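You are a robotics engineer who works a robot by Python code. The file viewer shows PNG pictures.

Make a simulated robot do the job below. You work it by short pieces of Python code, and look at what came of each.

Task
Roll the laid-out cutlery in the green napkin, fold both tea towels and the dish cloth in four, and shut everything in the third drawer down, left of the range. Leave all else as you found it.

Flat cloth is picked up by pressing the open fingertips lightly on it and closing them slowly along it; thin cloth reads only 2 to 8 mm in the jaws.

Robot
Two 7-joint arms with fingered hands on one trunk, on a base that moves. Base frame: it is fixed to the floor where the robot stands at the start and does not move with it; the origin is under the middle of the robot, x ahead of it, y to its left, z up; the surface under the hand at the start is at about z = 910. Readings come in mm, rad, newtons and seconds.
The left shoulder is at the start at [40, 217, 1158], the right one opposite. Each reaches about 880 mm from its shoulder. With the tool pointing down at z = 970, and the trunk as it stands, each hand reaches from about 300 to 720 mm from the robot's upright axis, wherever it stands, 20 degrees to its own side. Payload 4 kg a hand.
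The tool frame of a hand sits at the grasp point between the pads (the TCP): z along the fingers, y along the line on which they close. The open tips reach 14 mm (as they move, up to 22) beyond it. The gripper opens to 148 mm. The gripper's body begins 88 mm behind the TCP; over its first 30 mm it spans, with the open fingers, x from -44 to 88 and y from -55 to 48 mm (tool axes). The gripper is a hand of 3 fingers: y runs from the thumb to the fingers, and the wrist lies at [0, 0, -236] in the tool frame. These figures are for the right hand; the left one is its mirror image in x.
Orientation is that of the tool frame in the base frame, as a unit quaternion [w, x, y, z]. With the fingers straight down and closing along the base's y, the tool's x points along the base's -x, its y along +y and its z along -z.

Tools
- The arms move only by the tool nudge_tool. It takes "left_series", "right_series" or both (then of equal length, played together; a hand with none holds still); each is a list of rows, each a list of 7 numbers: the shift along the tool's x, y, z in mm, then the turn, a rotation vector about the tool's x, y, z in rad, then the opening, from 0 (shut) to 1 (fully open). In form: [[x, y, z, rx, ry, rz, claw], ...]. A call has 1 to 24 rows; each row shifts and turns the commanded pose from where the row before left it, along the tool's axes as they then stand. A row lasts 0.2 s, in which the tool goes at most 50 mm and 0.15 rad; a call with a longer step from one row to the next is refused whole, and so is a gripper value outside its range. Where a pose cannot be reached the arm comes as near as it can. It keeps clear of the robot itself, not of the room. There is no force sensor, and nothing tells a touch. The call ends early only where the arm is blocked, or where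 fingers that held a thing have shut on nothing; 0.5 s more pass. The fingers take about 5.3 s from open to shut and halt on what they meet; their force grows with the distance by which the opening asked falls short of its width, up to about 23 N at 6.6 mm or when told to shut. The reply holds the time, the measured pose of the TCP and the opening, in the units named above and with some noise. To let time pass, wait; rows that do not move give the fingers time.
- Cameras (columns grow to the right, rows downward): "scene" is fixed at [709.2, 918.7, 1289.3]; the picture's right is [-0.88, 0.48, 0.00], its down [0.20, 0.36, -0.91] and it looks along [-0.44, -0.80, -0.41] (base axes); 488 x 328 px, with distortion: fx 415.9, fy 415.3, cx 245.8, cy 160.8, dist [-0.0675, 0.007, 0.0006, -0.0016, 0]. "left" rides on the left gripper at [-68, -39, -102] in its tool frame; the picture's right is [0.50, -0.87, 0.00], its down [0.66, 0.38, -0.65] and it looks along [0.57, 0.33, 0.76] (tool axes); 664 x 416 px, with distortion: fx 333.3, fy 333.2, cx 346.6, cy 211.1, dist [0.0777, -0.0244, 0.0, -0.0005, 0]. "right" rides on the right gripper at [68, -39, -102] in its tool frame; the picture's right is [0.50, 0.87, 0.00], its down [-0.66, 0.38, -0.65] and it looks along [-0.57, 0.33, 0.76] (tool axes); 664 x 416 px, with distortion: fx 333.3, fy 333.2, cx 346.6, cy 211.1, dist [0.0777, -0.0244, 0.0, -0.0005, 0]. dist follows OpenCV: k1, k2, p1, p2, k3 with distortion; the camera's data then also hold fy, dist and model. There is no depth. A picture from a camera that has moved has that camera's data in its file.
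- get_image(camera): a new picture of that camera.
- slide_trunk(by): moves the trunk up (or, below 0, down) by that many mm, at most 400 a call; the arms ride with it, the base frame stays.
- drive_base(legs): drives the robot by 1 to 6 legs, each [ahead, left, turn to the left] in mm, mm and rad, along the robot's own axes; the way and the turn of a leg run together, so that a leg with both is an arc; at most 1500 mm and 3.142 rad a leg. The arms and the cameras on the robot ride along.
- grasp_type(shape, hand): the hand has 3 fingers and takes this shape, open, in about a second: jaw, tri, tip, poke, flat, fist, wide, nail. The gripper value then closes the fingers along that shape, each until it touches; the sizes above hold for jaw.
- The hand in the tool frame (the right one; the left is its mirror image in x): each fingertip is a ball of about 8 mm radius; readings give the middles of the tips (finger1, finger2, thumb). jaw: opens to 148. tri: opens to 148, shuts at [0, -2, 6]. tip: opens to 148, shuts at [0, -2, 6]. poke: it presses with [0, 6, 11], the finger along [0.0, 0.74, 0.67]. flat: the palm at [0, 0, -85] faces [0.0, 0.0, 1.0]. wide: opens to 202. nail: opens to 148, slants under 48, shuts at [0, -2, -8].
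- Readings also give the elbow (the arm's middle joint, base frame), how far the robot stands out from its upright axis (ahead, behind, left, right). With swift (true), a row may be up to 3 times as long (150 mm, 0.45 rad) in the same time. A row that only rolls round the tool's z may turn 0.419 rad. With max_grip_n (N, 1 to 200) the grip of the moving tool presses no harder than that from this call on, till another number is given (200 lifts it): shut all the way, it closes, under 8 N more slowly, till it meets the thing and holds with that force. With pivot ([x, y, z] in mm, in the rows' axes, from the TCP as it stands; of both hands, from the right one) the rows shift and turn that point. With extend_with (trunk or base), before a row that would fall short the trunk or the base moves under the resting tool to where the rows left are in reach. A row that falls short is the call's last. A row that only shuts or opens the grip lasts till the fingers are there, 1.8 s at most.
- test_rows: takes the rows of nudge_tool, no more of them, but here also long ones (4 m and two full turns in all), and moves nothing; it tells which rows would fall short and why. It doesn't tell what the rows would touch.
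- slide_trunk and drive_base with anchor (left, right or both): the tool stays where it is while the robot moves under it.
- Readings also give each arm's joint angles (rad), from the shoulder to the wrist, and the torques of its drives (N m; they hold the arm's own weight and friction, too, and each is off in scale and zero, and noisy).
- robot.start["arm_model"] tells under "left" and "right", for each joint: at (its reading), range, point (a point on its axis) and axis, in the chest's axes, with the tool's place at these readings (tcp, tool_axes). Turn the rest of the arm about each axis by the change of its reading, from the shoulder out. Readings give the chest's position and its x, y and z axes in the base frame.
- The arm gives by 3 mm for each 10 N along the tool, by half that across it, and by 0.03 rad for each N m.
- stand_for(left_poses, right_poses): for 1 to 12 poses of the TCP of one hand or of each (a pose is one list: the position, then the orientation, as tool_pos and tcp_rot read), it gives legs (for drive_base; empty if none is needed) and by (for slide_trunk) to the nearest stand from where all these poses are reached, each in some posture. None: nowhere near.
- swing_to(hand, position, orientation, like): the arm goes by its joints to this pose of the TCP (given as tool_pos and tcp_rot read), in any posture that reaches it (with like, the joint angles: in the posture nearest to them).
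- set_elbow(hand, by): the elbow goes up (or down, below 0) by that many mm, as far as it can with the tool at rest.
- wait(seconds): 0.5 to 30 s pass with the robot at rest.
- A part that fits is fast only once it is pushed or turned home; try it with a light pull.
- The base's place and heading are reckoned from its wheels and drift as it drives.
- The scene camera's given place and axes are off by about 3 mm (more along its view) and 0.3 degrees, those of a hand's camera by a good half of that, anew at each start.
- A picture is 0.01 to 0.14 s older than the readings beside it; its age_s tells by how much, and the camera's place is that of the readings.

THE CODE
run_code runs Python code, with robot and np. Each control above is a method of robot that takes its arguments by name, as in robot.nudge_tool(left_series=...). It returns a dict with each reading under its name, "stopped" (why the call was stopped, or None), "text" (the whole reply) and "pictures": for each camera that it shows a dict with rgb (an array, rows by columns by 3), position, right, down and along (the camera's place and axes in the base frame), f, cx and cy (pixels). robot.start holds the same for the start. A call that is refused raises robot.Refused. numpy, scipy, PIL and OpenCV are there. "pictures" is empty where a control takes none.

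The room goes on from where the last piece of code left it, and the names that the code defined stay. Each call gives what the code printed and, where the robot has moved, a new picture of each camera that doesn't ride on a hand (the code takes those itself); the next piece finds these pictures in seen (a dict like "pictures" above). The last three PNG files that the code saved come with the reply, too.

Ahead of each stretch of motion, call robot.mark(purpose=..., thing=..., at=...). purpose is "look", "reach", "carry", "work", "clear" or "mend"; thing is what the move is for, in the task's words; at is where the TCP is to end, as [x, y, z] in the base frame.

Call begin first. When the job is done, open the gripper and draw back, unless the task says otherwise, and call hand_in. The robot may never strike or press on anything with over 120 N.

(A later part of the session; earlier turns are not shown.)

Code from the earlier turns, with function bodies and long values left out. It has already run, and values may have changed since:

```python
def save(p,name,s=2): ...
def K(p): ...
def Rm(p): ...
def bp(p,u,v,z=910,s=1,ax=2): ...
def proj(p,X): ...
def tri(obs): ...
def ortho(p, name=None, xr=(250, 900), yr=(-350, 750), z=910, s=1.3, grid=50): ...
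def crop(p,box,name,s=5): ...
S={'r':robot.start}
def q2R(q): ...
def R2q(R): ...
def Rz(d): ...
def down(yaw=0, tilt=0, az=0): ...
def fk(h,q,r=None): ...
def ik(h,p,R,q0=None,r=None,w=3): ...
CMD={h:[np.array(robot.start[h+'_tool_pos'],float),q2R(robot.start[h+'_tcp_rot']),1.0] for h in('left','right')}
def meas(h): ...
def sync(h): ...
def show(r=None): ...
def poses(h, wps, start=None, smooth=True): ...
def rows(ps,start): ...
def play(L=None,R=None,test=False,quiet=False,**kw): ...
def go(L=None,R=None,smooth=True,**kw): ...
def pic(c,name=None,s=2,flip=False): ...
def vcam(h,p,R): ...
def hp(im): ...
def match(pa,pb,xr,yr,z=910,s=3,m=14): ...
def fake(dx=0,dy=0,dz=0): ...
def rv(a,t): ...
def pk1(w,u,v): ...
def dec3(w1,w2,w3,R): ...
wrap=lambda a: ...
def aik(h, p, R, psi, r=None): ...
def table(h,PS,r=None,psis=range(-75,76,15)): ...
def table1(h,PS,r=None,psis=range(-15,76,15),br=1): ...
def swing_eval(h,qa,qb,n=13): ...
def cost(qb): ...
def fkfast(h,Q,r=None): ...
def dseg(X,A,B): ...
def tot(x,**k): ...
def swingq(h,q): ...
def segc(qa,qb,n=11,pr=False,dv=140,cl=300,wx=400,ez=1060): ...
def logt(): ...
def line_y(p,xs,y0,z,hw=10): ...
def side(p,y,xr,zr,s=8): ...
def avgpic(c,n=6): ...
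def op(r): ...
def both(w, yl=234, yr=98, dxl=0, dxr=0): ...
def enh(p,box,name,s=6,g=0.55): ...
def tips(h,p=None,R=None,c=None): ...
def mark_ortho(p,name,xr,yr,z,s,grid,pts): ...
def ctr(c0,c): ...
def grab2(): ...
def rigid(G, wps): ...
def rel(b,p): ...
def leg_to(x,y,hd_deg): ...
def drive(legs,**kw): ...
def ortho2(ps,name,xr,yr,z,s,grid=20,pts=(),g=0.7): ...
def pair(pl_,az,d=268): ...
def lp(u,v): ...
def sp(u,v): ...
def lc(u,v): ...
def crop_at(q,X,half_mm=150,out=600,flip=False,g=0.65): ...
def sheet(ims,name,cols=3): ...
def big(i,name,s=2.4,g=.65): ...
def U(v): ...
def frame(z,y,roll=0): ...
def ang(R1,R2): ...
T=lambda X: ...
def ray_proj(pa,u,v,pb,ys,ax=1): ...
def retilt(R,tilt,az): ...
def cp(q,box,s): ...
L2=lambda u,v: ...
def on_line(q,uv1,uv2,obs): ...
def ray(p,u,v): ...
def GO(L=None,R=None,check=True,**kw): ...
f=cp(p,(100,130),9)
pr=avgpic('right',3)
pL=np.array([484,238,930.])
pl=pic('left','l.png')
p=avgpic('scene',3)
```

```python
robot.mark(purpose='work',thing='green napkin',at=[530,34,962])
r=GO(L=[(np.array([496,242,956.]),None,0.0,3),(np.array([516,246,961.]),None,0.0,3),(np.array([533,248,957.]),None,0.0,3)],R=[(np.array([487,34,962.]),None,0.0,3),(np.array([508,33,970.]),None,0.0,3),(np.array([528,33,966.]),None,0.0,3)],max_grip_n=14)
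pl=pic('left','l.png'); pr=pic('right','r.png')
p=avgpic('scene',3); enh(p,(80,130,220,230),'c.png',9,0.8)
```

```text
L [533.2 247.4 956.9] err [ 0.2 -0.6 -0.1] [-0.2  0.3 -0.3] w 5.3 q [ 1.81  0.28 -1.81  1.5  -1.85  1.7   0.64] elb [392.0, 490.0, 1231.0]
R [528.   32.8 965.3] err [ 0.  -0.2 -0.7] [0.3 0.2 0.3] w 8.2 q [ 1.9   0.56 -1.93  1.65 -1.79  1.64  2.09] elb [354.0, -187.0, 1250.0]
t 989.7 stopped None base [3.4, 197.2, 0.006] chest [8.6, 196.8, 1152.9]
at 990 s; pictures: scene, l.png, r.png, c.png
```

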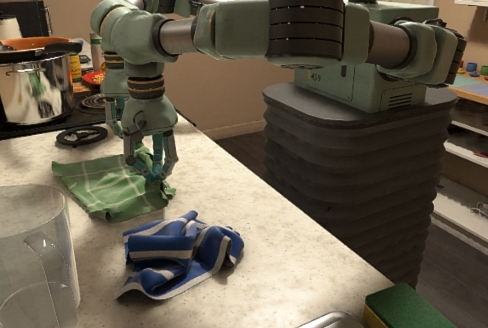

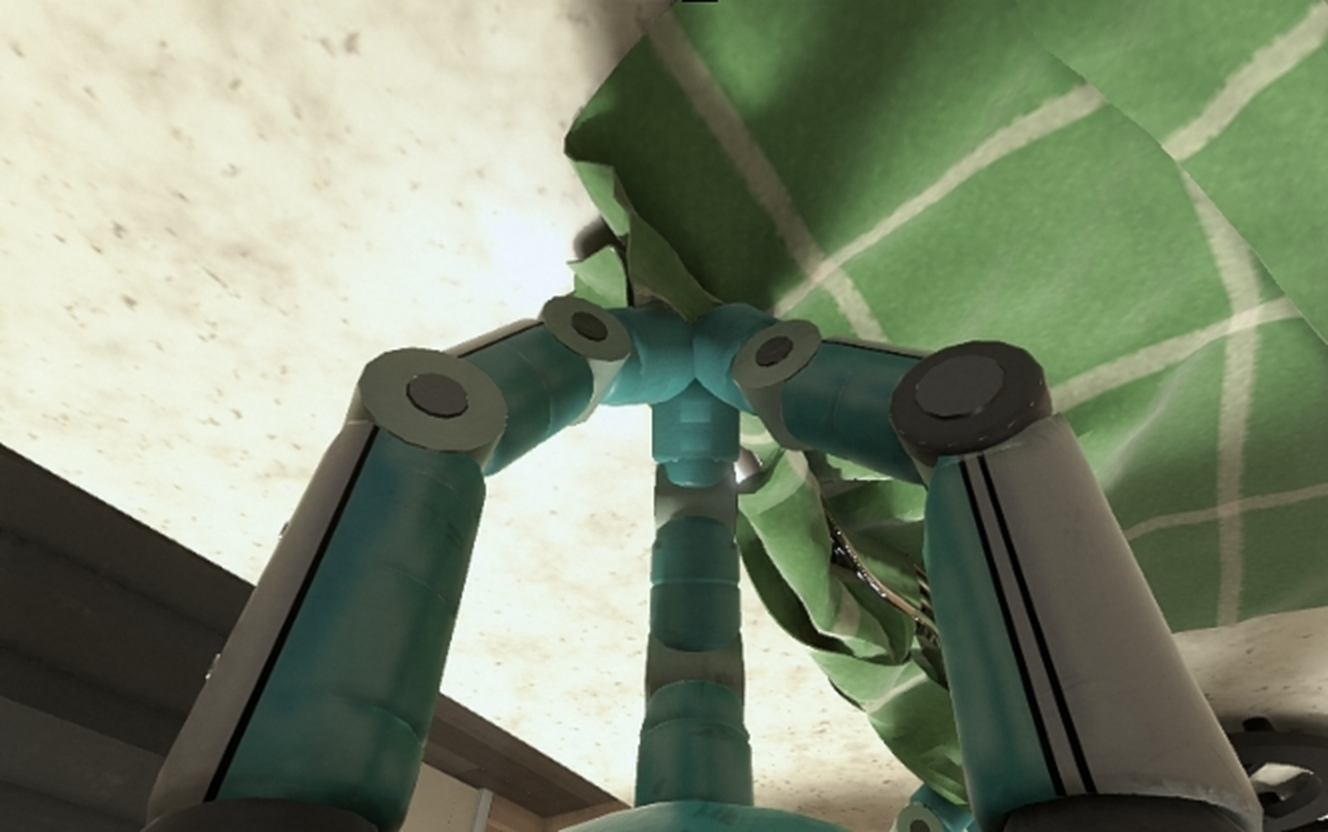

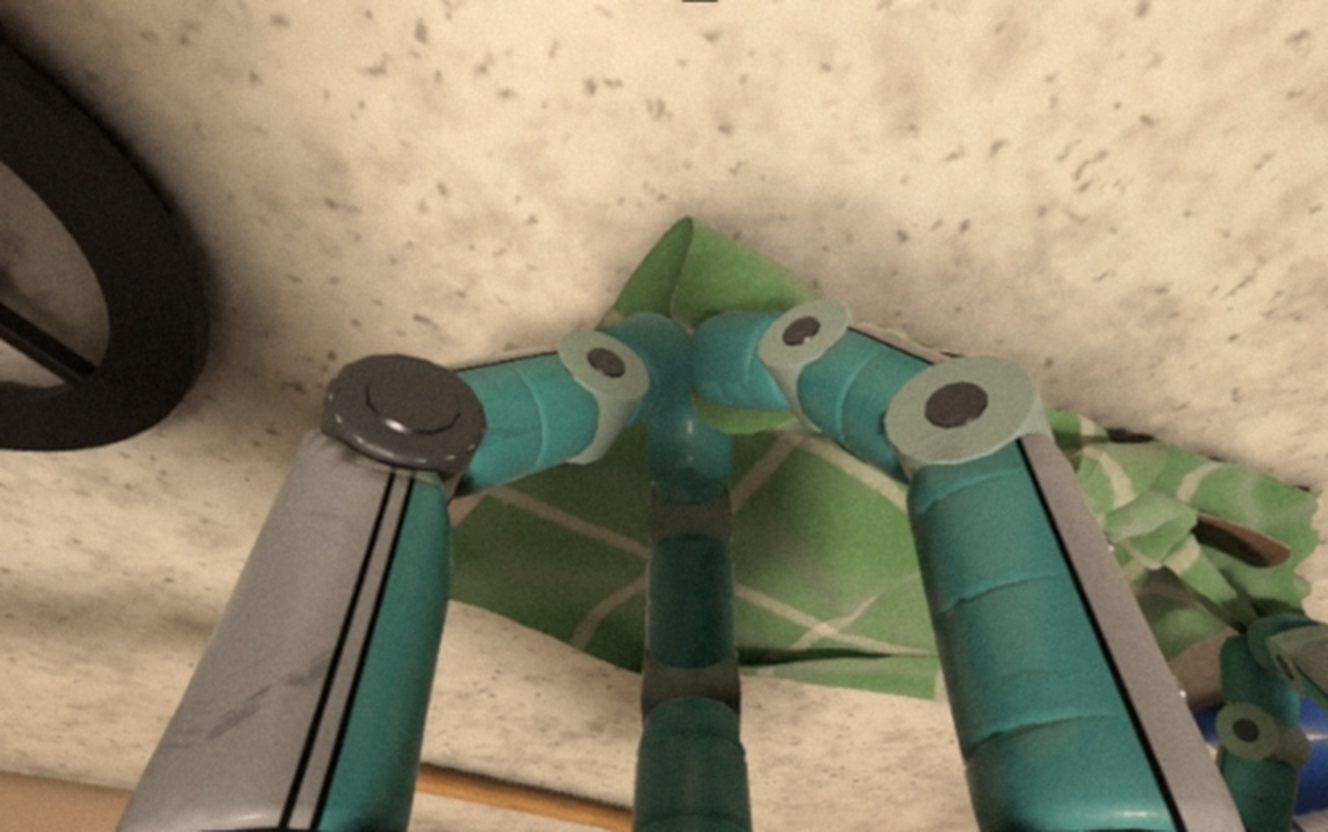

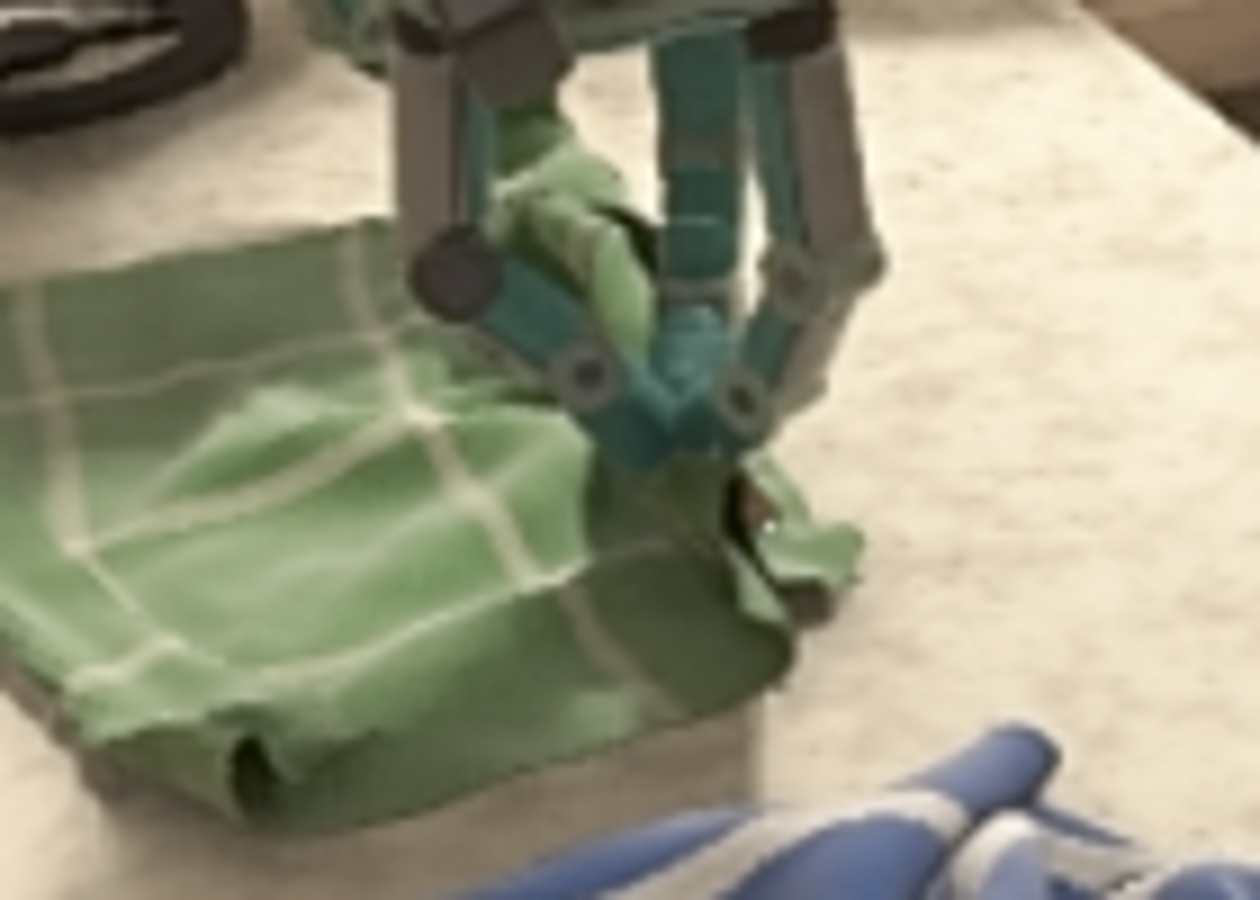

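```python
r=GO(L=[(np.array([546,250,948.]),None,0.0,2),(np.array([551,251,938.]),None,0.0,2)],R=[(np.array([540,33,957.]),None,0.0,2),(np.array([543,34,943.]),None,0.0,2)],max_grip_n=14)
r=GO(L=[(None,None,0.12,1),(np.array([551,253,960.]),None,0.16,2),(np.array([560,320,1020.]),down(110),0.7,6)],R=[(None,None,0.14,1),(np.array([543,30,965.]),None,0.18,2),(np.array([560,-20,1030.]),down(50),0.7,6)])
pl=avgpic('left',2); pr=avgpic('right',2)
ortho2([pl,pr],'o.png',(460,720),(-10,330),922,3.5)
p=avgpic('scene',3); enh(p,(40,120,220,240),'c.png',7,0.8); save(pl,'l.png',2)
```

```text
L [550.9 250.3 938.4] err [-0.1 -0.7  0.4] [-0.1  0.2 -0.3] w 5.3 q [ 1.77  0.27 -1.83  1.42 -1.85  1.68  0.59] elb [396.0, 484.0, 1218.0]
R [542.7  34.  942.5] err [-0.3  0.  -0.5] [0.3 0.1 0.3] w 8.2 q [ 1.85  0.53 -1.93  1.59 -1.81  1.61  2.08] elb [363.0, -179.0, 1234.0]
t 991.0 stopped None base [3.4, 197.2, 0.006] chest [8.5, 196.8, 1152.9]
L [ 560.6  319.7 1019.4] err [ 0.6 -0.3 -0.6] [-0.3  0.2 -0.2] w 100.3 q [ 1.92  0.4  -1.83  1.41 -1.81  1.83  0.72] elb [371.0, 531.0, 1265.0]
R [ 560.8  -20.4 1029.9] err [ 0.8 -0.4 -0.1] [0.4 0.  0.3] w 101.8 q [ 2.04  0.58 -2.    1.45 -1.71  1.76  0.92] elb [336.0, -195.0, 1286.0]
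t 994.2 stopped None base [3.4, 197.2, 0.006] chest [8.2, 197.1, 1152.9]
at 994 s; pictures: scene, o.png, c.png, l.png
```

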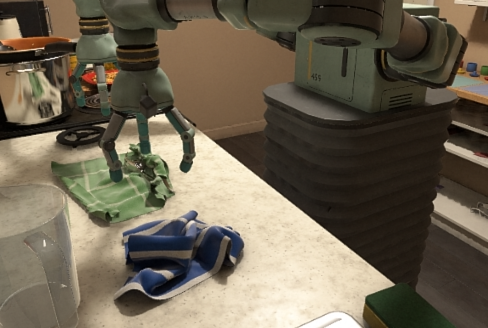

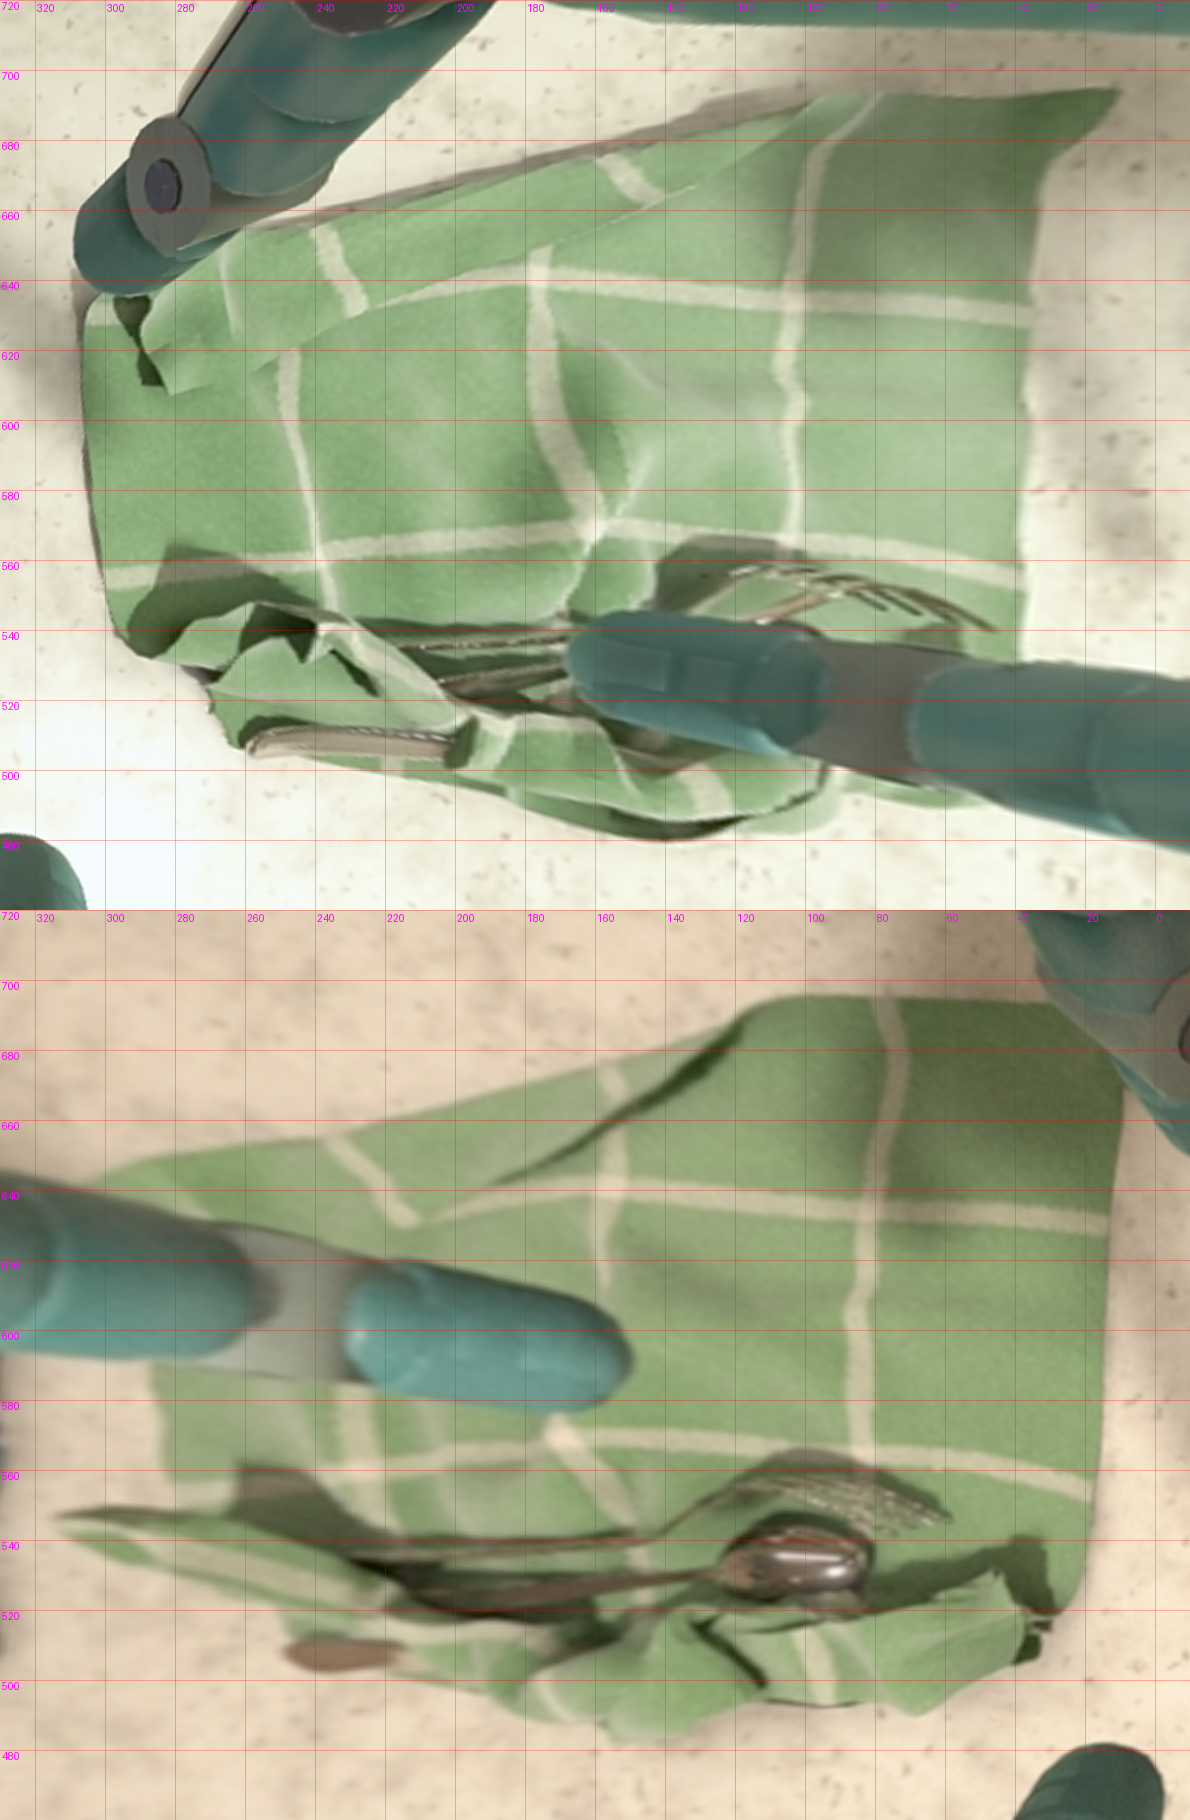

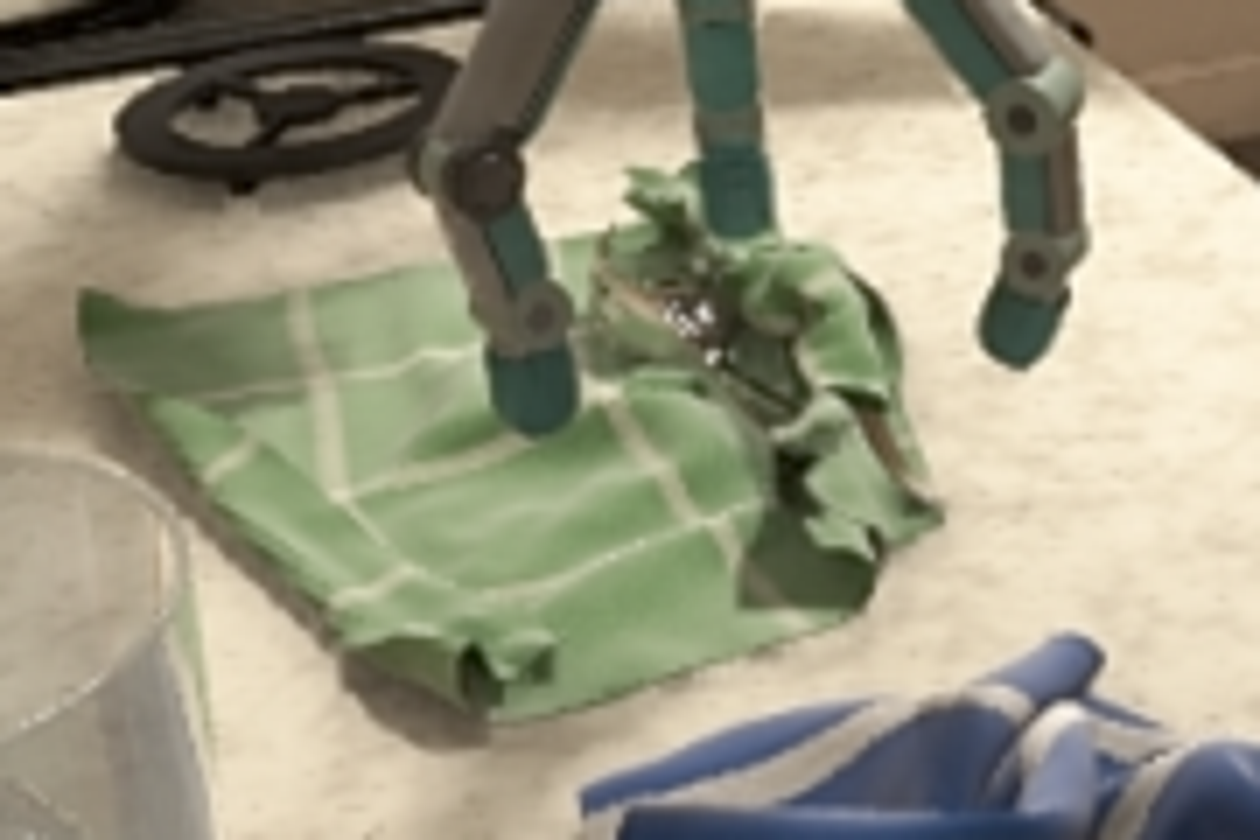

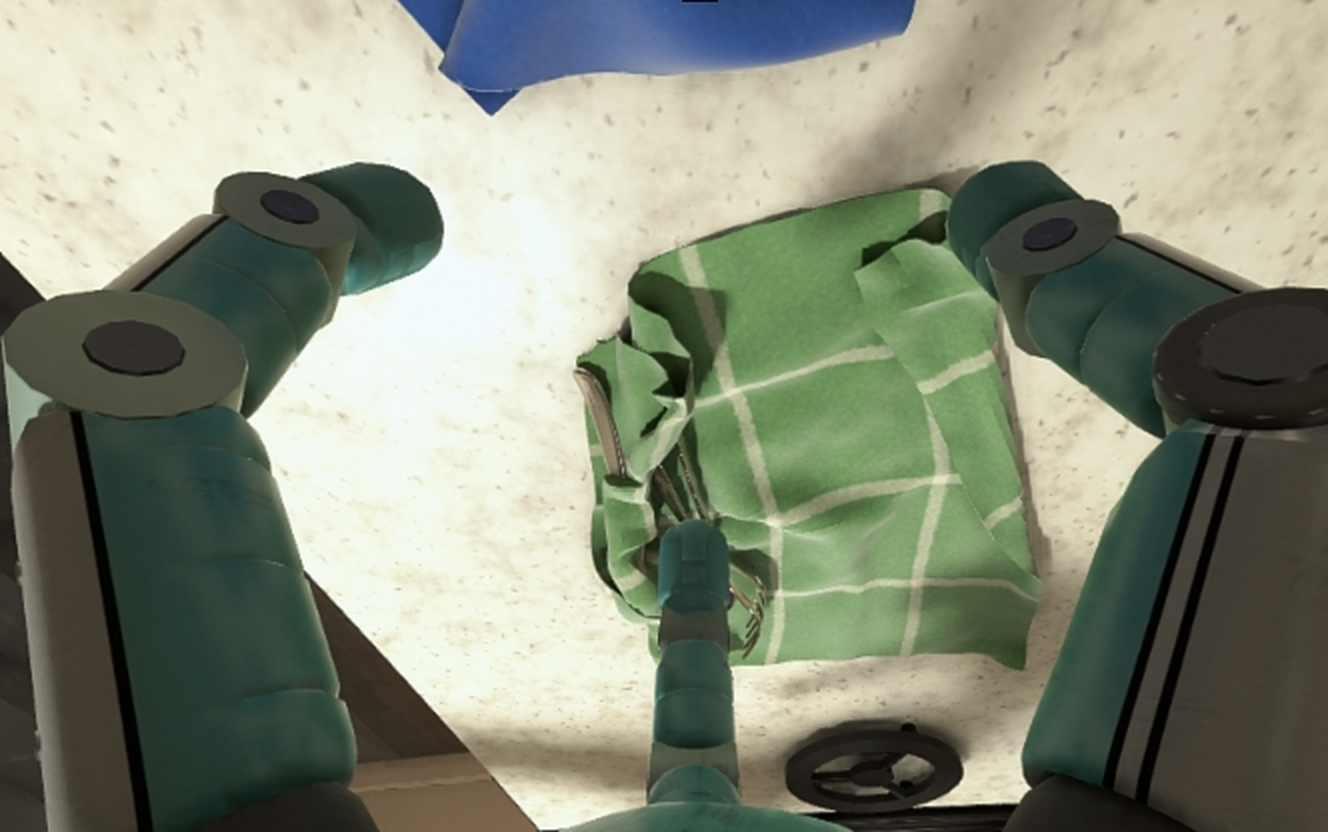

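```python
robot.mark(purpose='mend',thing='spoon',at=[504,236,920])
PL0,PR0=pl,pr
r=robot.grasp_type(shape='nail',hand='left'); S['r']=r; CMD['left'][2]=1.0
r=GO(L=[(np.array([503,238,978.]),down(90),0.3,8)],R=[(np.array([512,34,985.]),down(0),0.3,8)])
pl=avgpic('left',2); pr=avgpic('right',2)
save(pl,'l.png',2); save(pr,'r.png',2)
p=avgpic('scene',3); enh(p,(100,120,220,220),'c.png',9,0.8)
```

```text
L [502.7 237.4 978.4] err [-0.3 -0.6  0.4] [ 0.2  0.5 -0.2] w 48.0 q [ 1.85  0.29 -1.78  1.61 -1.83  1.73  0.73] elb [387.0, 492.0, 1247.0]
R [512.5  33.7 985.6] err [ 0.5 -0.3  0.6] [0.3 0.1 0.5] w 46.8 q [ 1.95  0.57 -1.93  1.71 -1.77  1.67  2.12] elb [347.0, -192.0, 1264.0]
t 997.2 stopped None base [3.4, 197.2, 0.006] chest [8.1, 196.7, 1152.7]
at 997 s; pictures: scene, l.png, r.png, c.png
```

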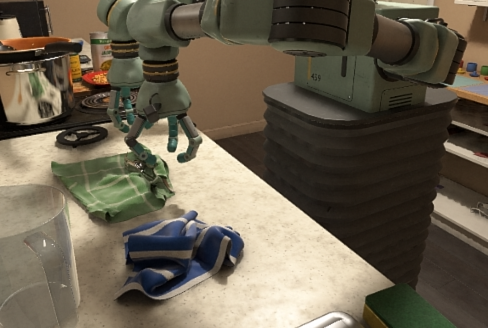

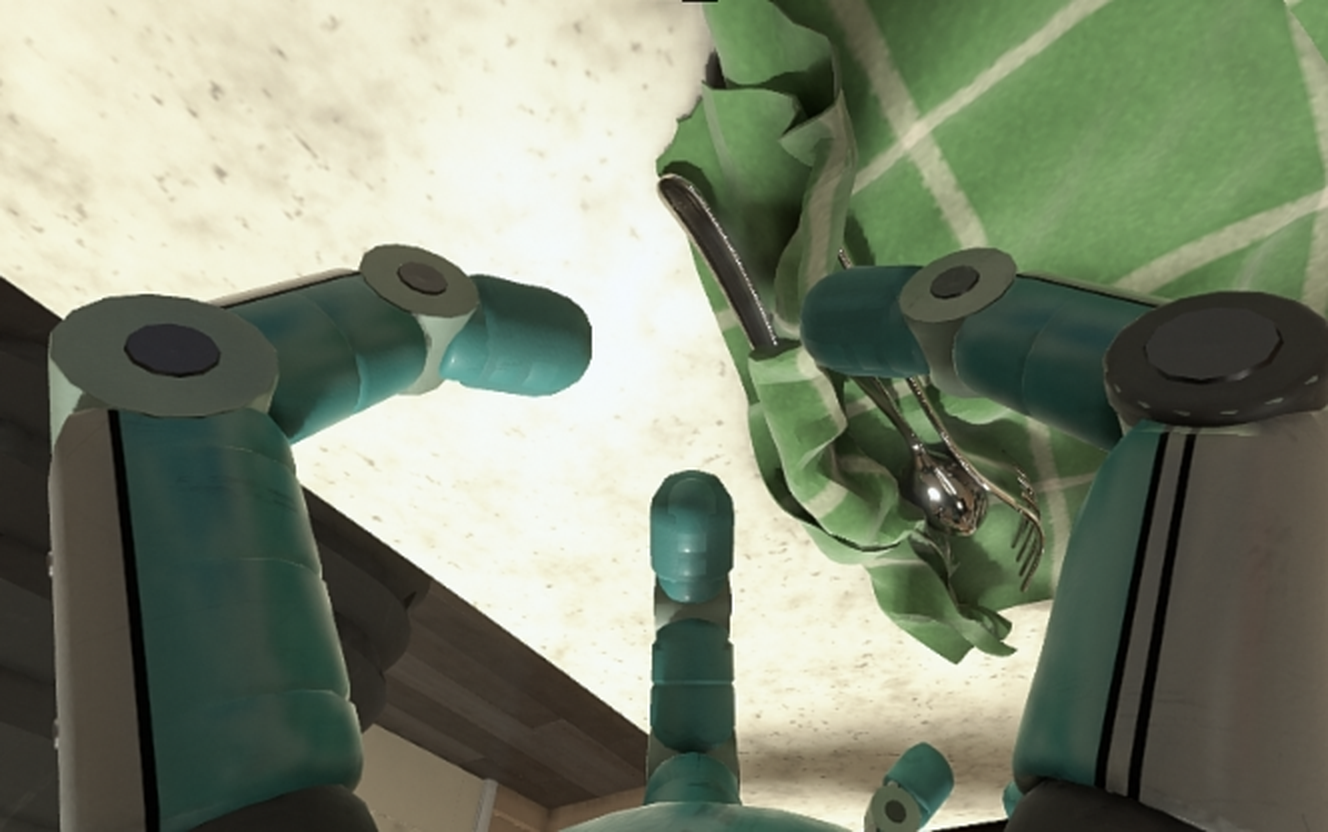

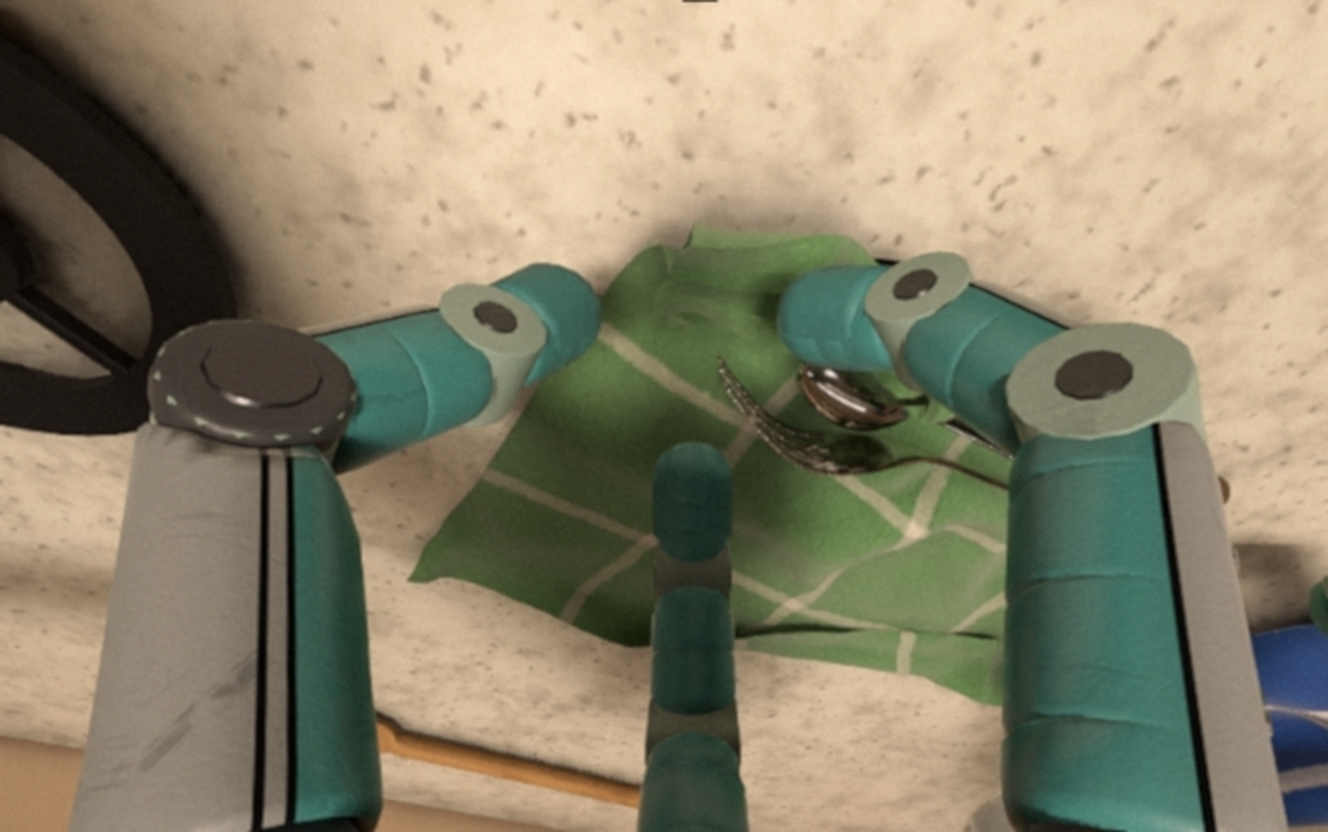

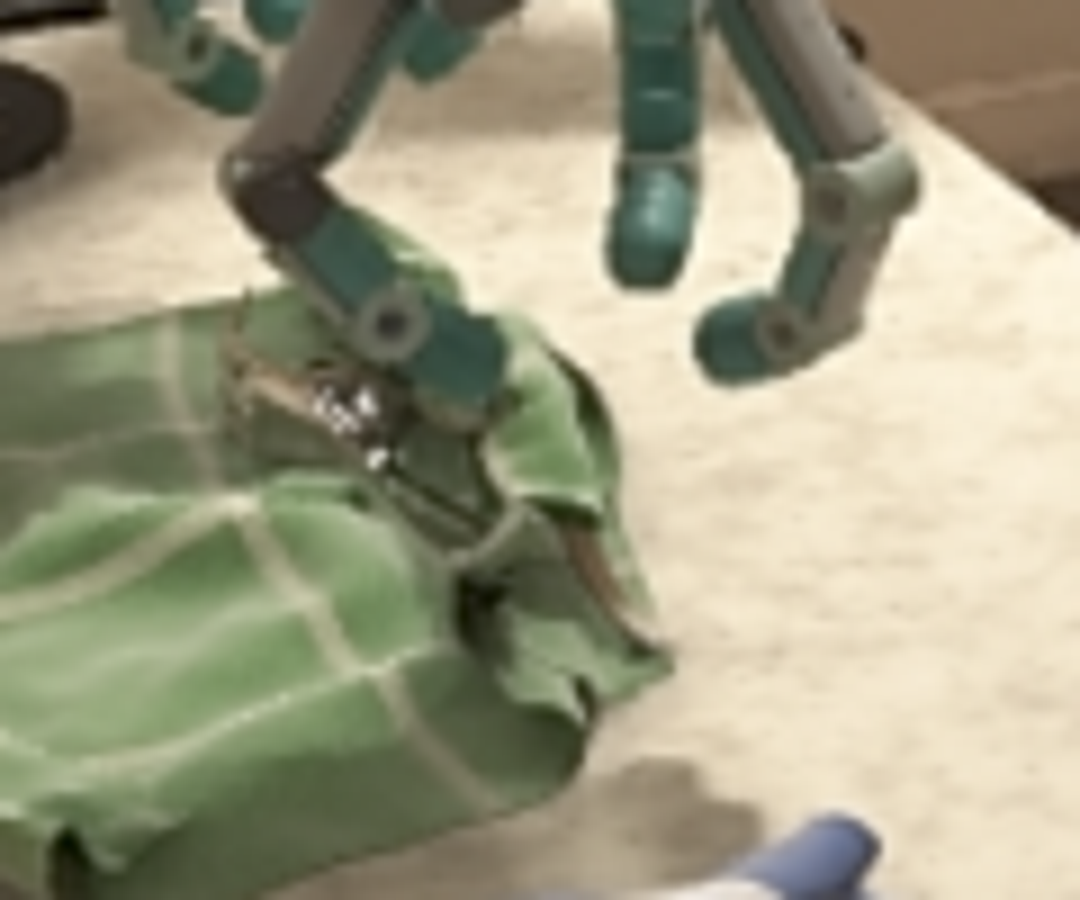

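```python
f=cp(p,(100,120),9)
print('end',tri([(pl,670,182,2),(PL0,580,372,2)]),tri([(pl,670,182,2),f(645,648)]))
print('staple',tri([(pl,765,348,2),(PL0,615,477,2)]),tri([(pl,765,348,2),f(568,520)]))
print('tube',tri([(pl,957,662,2),(pr,695,226,2)]),tri([(pl,1012,652,2),(pr,690,246,2)]),tri([(pl,1010,620,2),(pr,660,246,2)]))
print('tine',tri([(pl,1025,590,2),(pr,720,360,2)]))
ortho2([pl,PL0],'o.png',(470,560),(160,300),930,8,grid=10)
ortho2([pr,PR0],'o2.png',(470,570),(0,130),932,7,grid=10)
```

```text
end (array([504.14, 252.81, 915.01]), [0.1, 0.1]) (array([502.48, 253.17, 915.3 ]), [1.9, 1.9])
staple (array([504.46, 199.74, 920.55]), [0.1, 0.1]) (array([502.04, 201.4 , 922.19]), [2.7, 2.7])
tube (array([506.03,  30.19, 934.29]), [0.9, 0.9]) (array([520.06,  31.13, 932.52]), [8.6, 8.6]) (array([526.75,  27.84, 918.75]), [5.5, 5.5])
tine (array([540.62,  58.81, 928.47]), [1.5, 1.5])
at 997 s; pictures: o.png, o2.png
```

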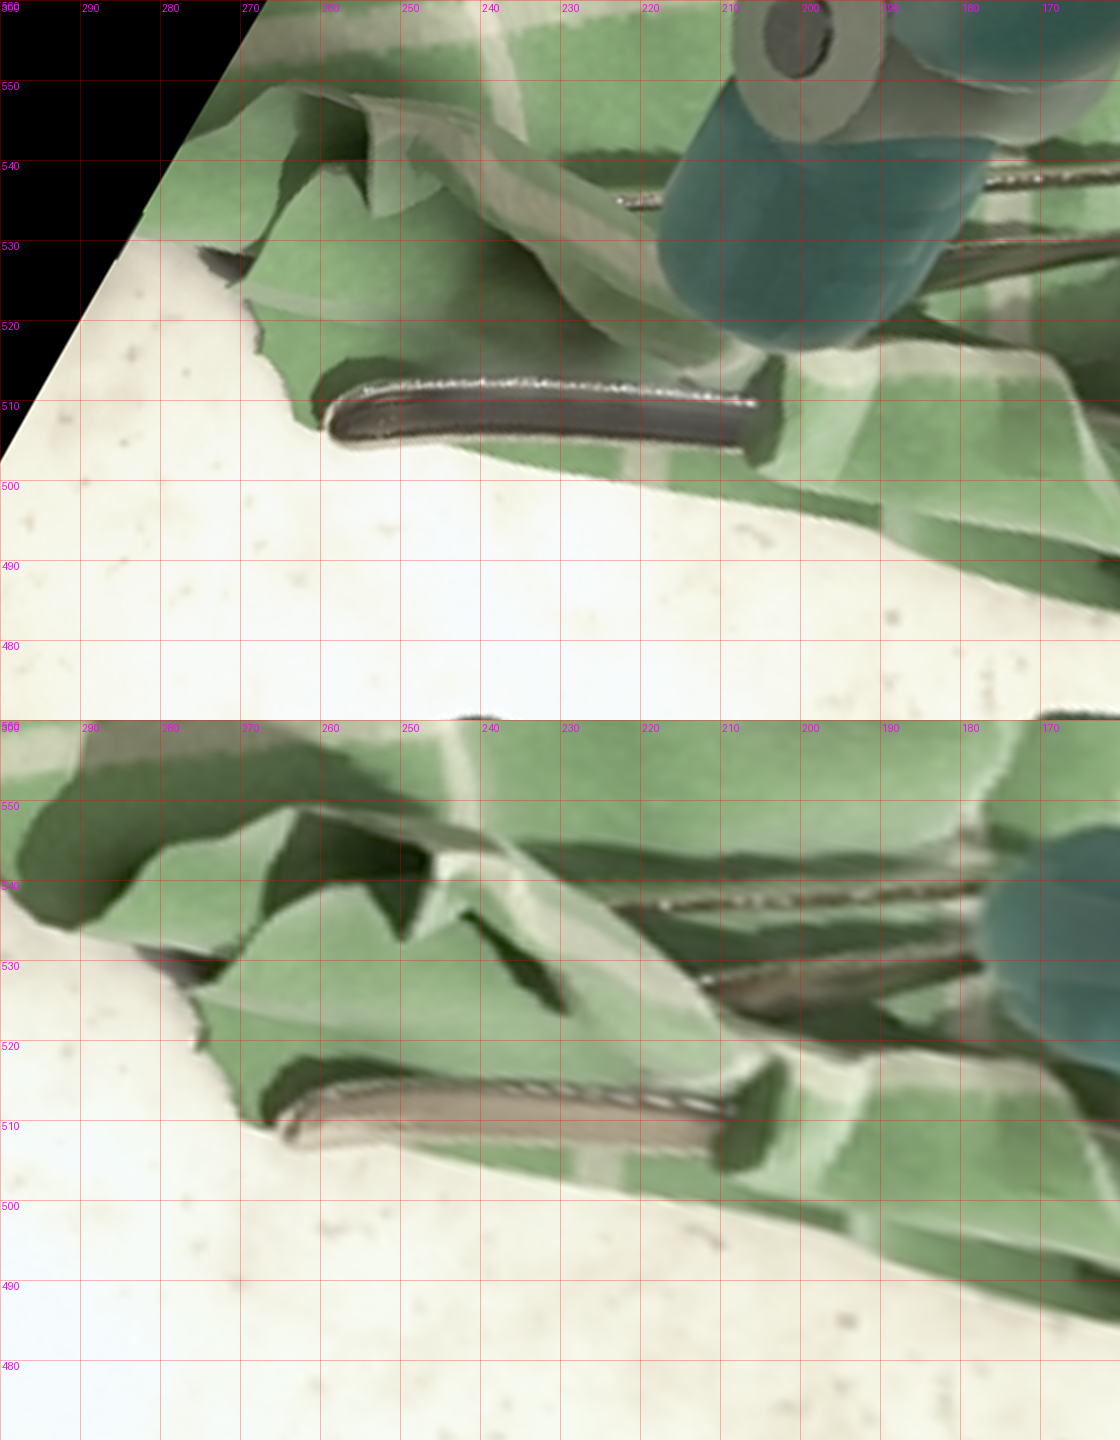

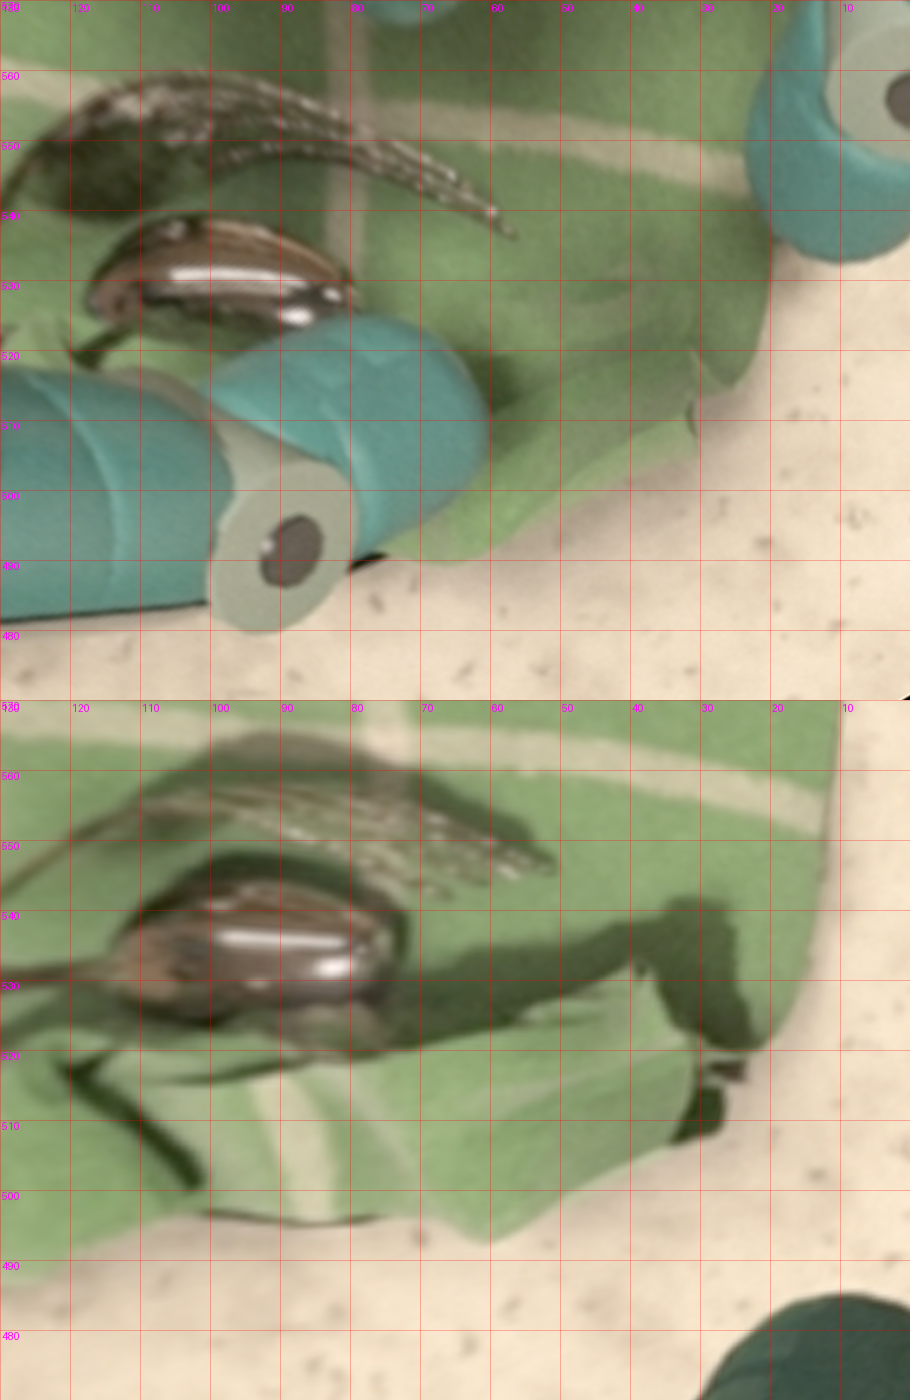

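```python
pR=np.array([510.5,36.5,927.]); pL=np.array([472.5,241,928.5])
r=GO(L=[(pL+[0,0,30],None,0.5,4),(pL,None,0.5,4),(None,None,0.5,6)],R=[(pR+[0,0,22],None,0.22,4),(pR,None,0.22,4),(None,None,0.05,4),(None,None,0.0,2)],max_grip_n=20,smooth=False)
print(S['r']['left_fingertips'])
pl=pic('left','l.png'); pr=pic('right','r.png')
```

```text
L [472.1 240.7 929.5] err [-0.4 -0.3  1. ] [ 0.2  0.5 -0.2] w 73.7 q [ 1.77  0.33 -1.8   1.76 -1.91  1.65  0.89] elb [391.0, 505.0, 1216.0]
R [510.7  36.1 927.2] err [ 0.2 -0.4  0.2] [0.3 0.2 0.6] w 16.6 q [ 1.84  0.57 -1.94  1.74 -1.84  1.57  2.2 ] elb [357.0, -193.0, 1229.0]
t 1001.3 stopped None base [3.4, 197.2, 0.006] chest [8.0, 196.9, 1152.7]
[[-39.1, 23.3, 6.0], [39.3, 21.7, 6.6], [-0.1, -45.3, 6.3]]
at 1001 s; pictures: scene, l.png, r.png
```

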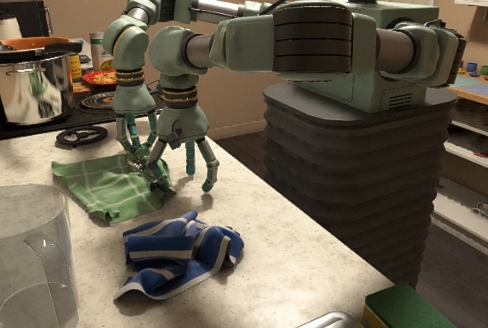

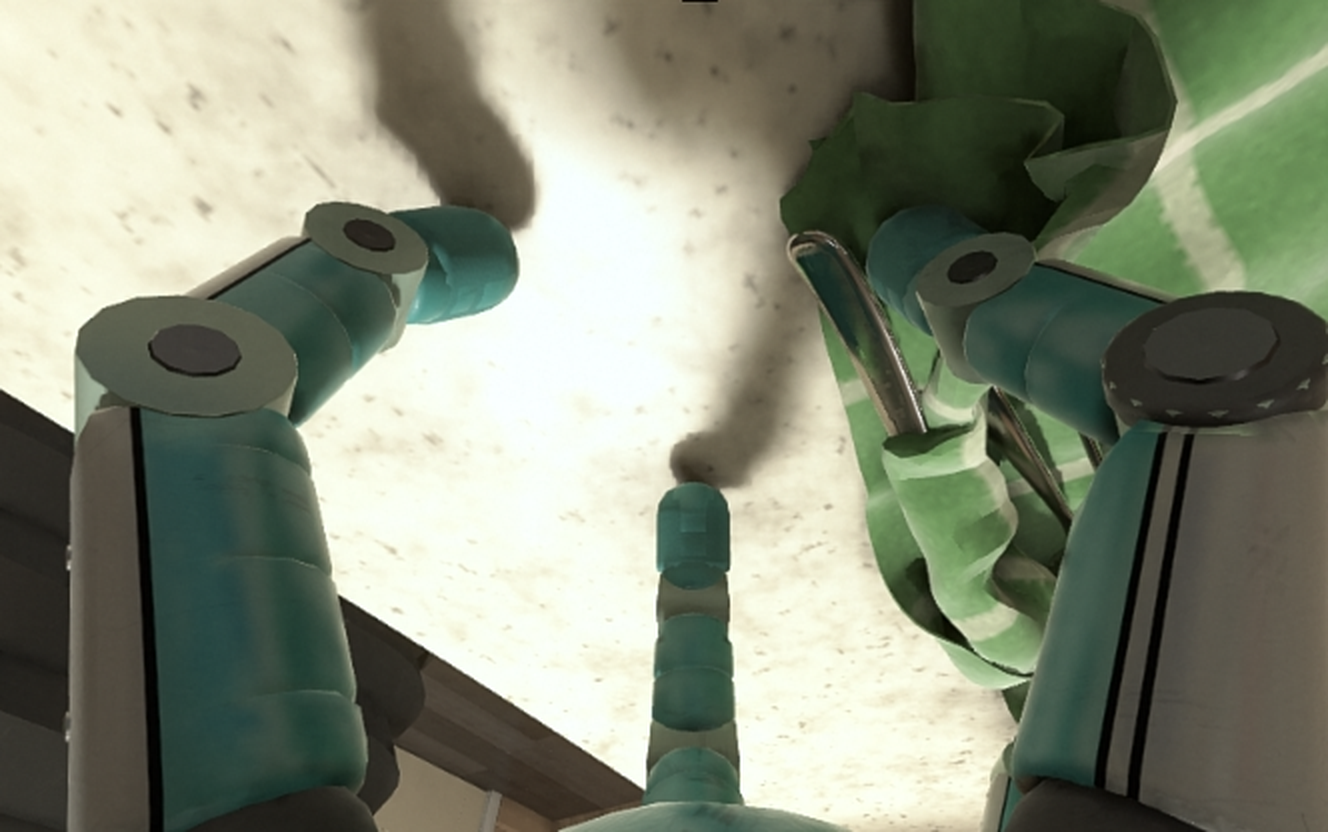

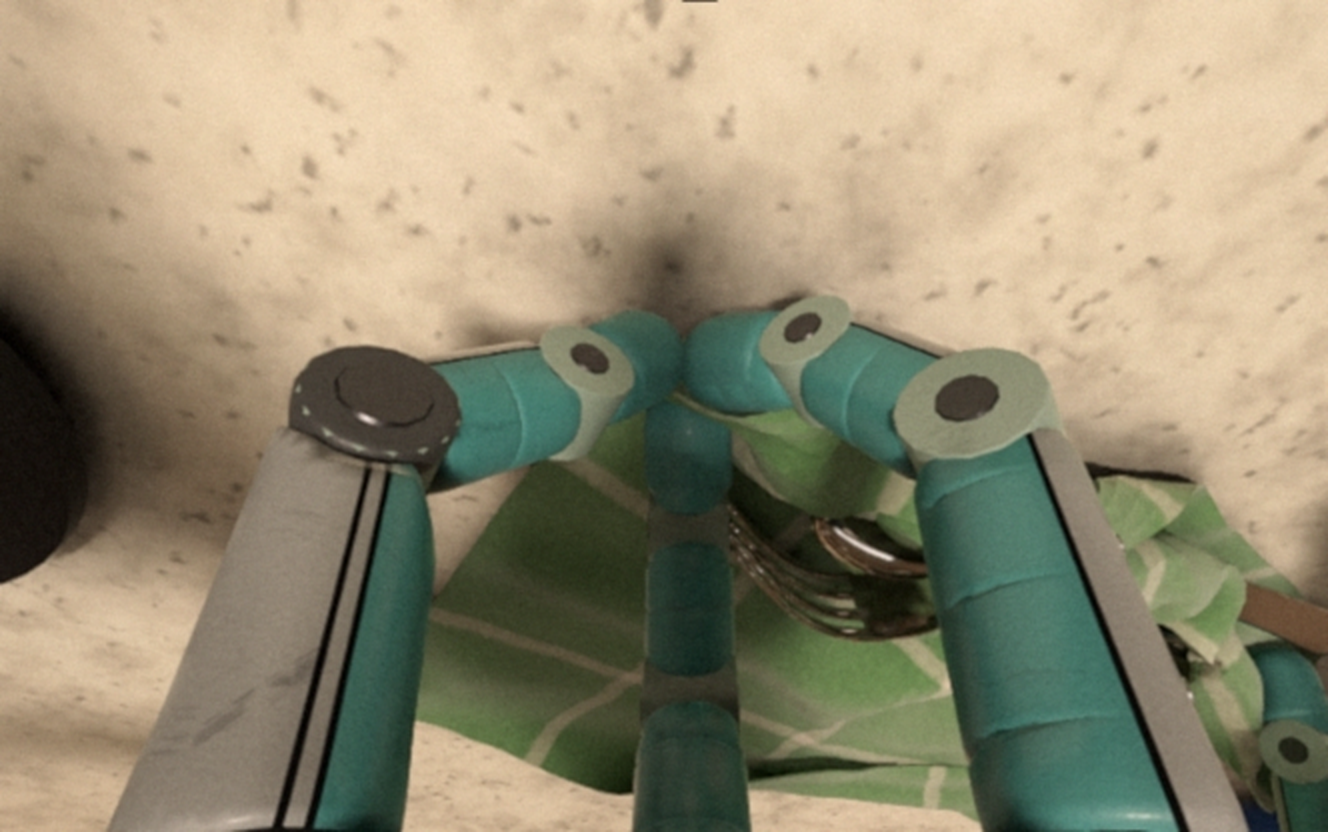

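```python
r=GO(L=[(np.array([418,233,928.]),None,0.5,6)],R=[(np.array([488,33,930.]),None,0.0,6)],max_grip_n=23)
r=GO(L=[(np.array([422,233,950.]),None,0.5,2),(np.array([450,228,965.]),down(97),0.25,4)],max_grip_n=23)
pl=avgpic('left',2); save(pl,'l.png',2)
ortho2([pl],'o.png',(420,560),(120,290),919,7,grid=10)
p=avgpic('scene',3); enh(p,(100,120,220,220),'c.png',9,0.8)
```

```text
L [418.1 232.8 928.7] err [ 0.1 -0.2  0.7] [ 0.1  0.4 -0.2] w 73.9 q [ 1.76  0.34 -1.76  1.96 -1.95  1.66  1.09] elb [390.0, 507.0, 1215.0]
R [488.1  32.2 930. ] err [ 0.1 -0.8  0. ] [0.3 0.1 0.1] w 15.4 q [ 1.85  0.61 -1.93  1.84 -1.86  1.57  2.27] elb [349.0, -205.0, 1231.0]
t 1003.1 stopped None base [3.4, 197.2, 0.006] chest [7.8, 196.8, 1152.7]
L [450.1 227.9 965.8] err [ 0.1 -0.1  0.8] [-0.2  0.3 -0.4] w 36.0 q [ 1.82  0.32 -1.74  1.82 -1.88  1.71  1.06] elb [388.0, 501.0, 1237.0]
R [487.7  32.6 930.1] err [-0.3 -0.4  0.1] [0.3 0.2 0.1] w 15.4 q [ 1.85  0.61 -1.93  1.84 -1.86  1.57  2.27] elb [349.0, -205.0, 1231.0]
t 1005.0 stopped None base [3.4, 197.2, 0.006] chest [7.9, 196.8, 1152.7]
at 1005 s; pictures: scene, l.png, o.png, c.png
```

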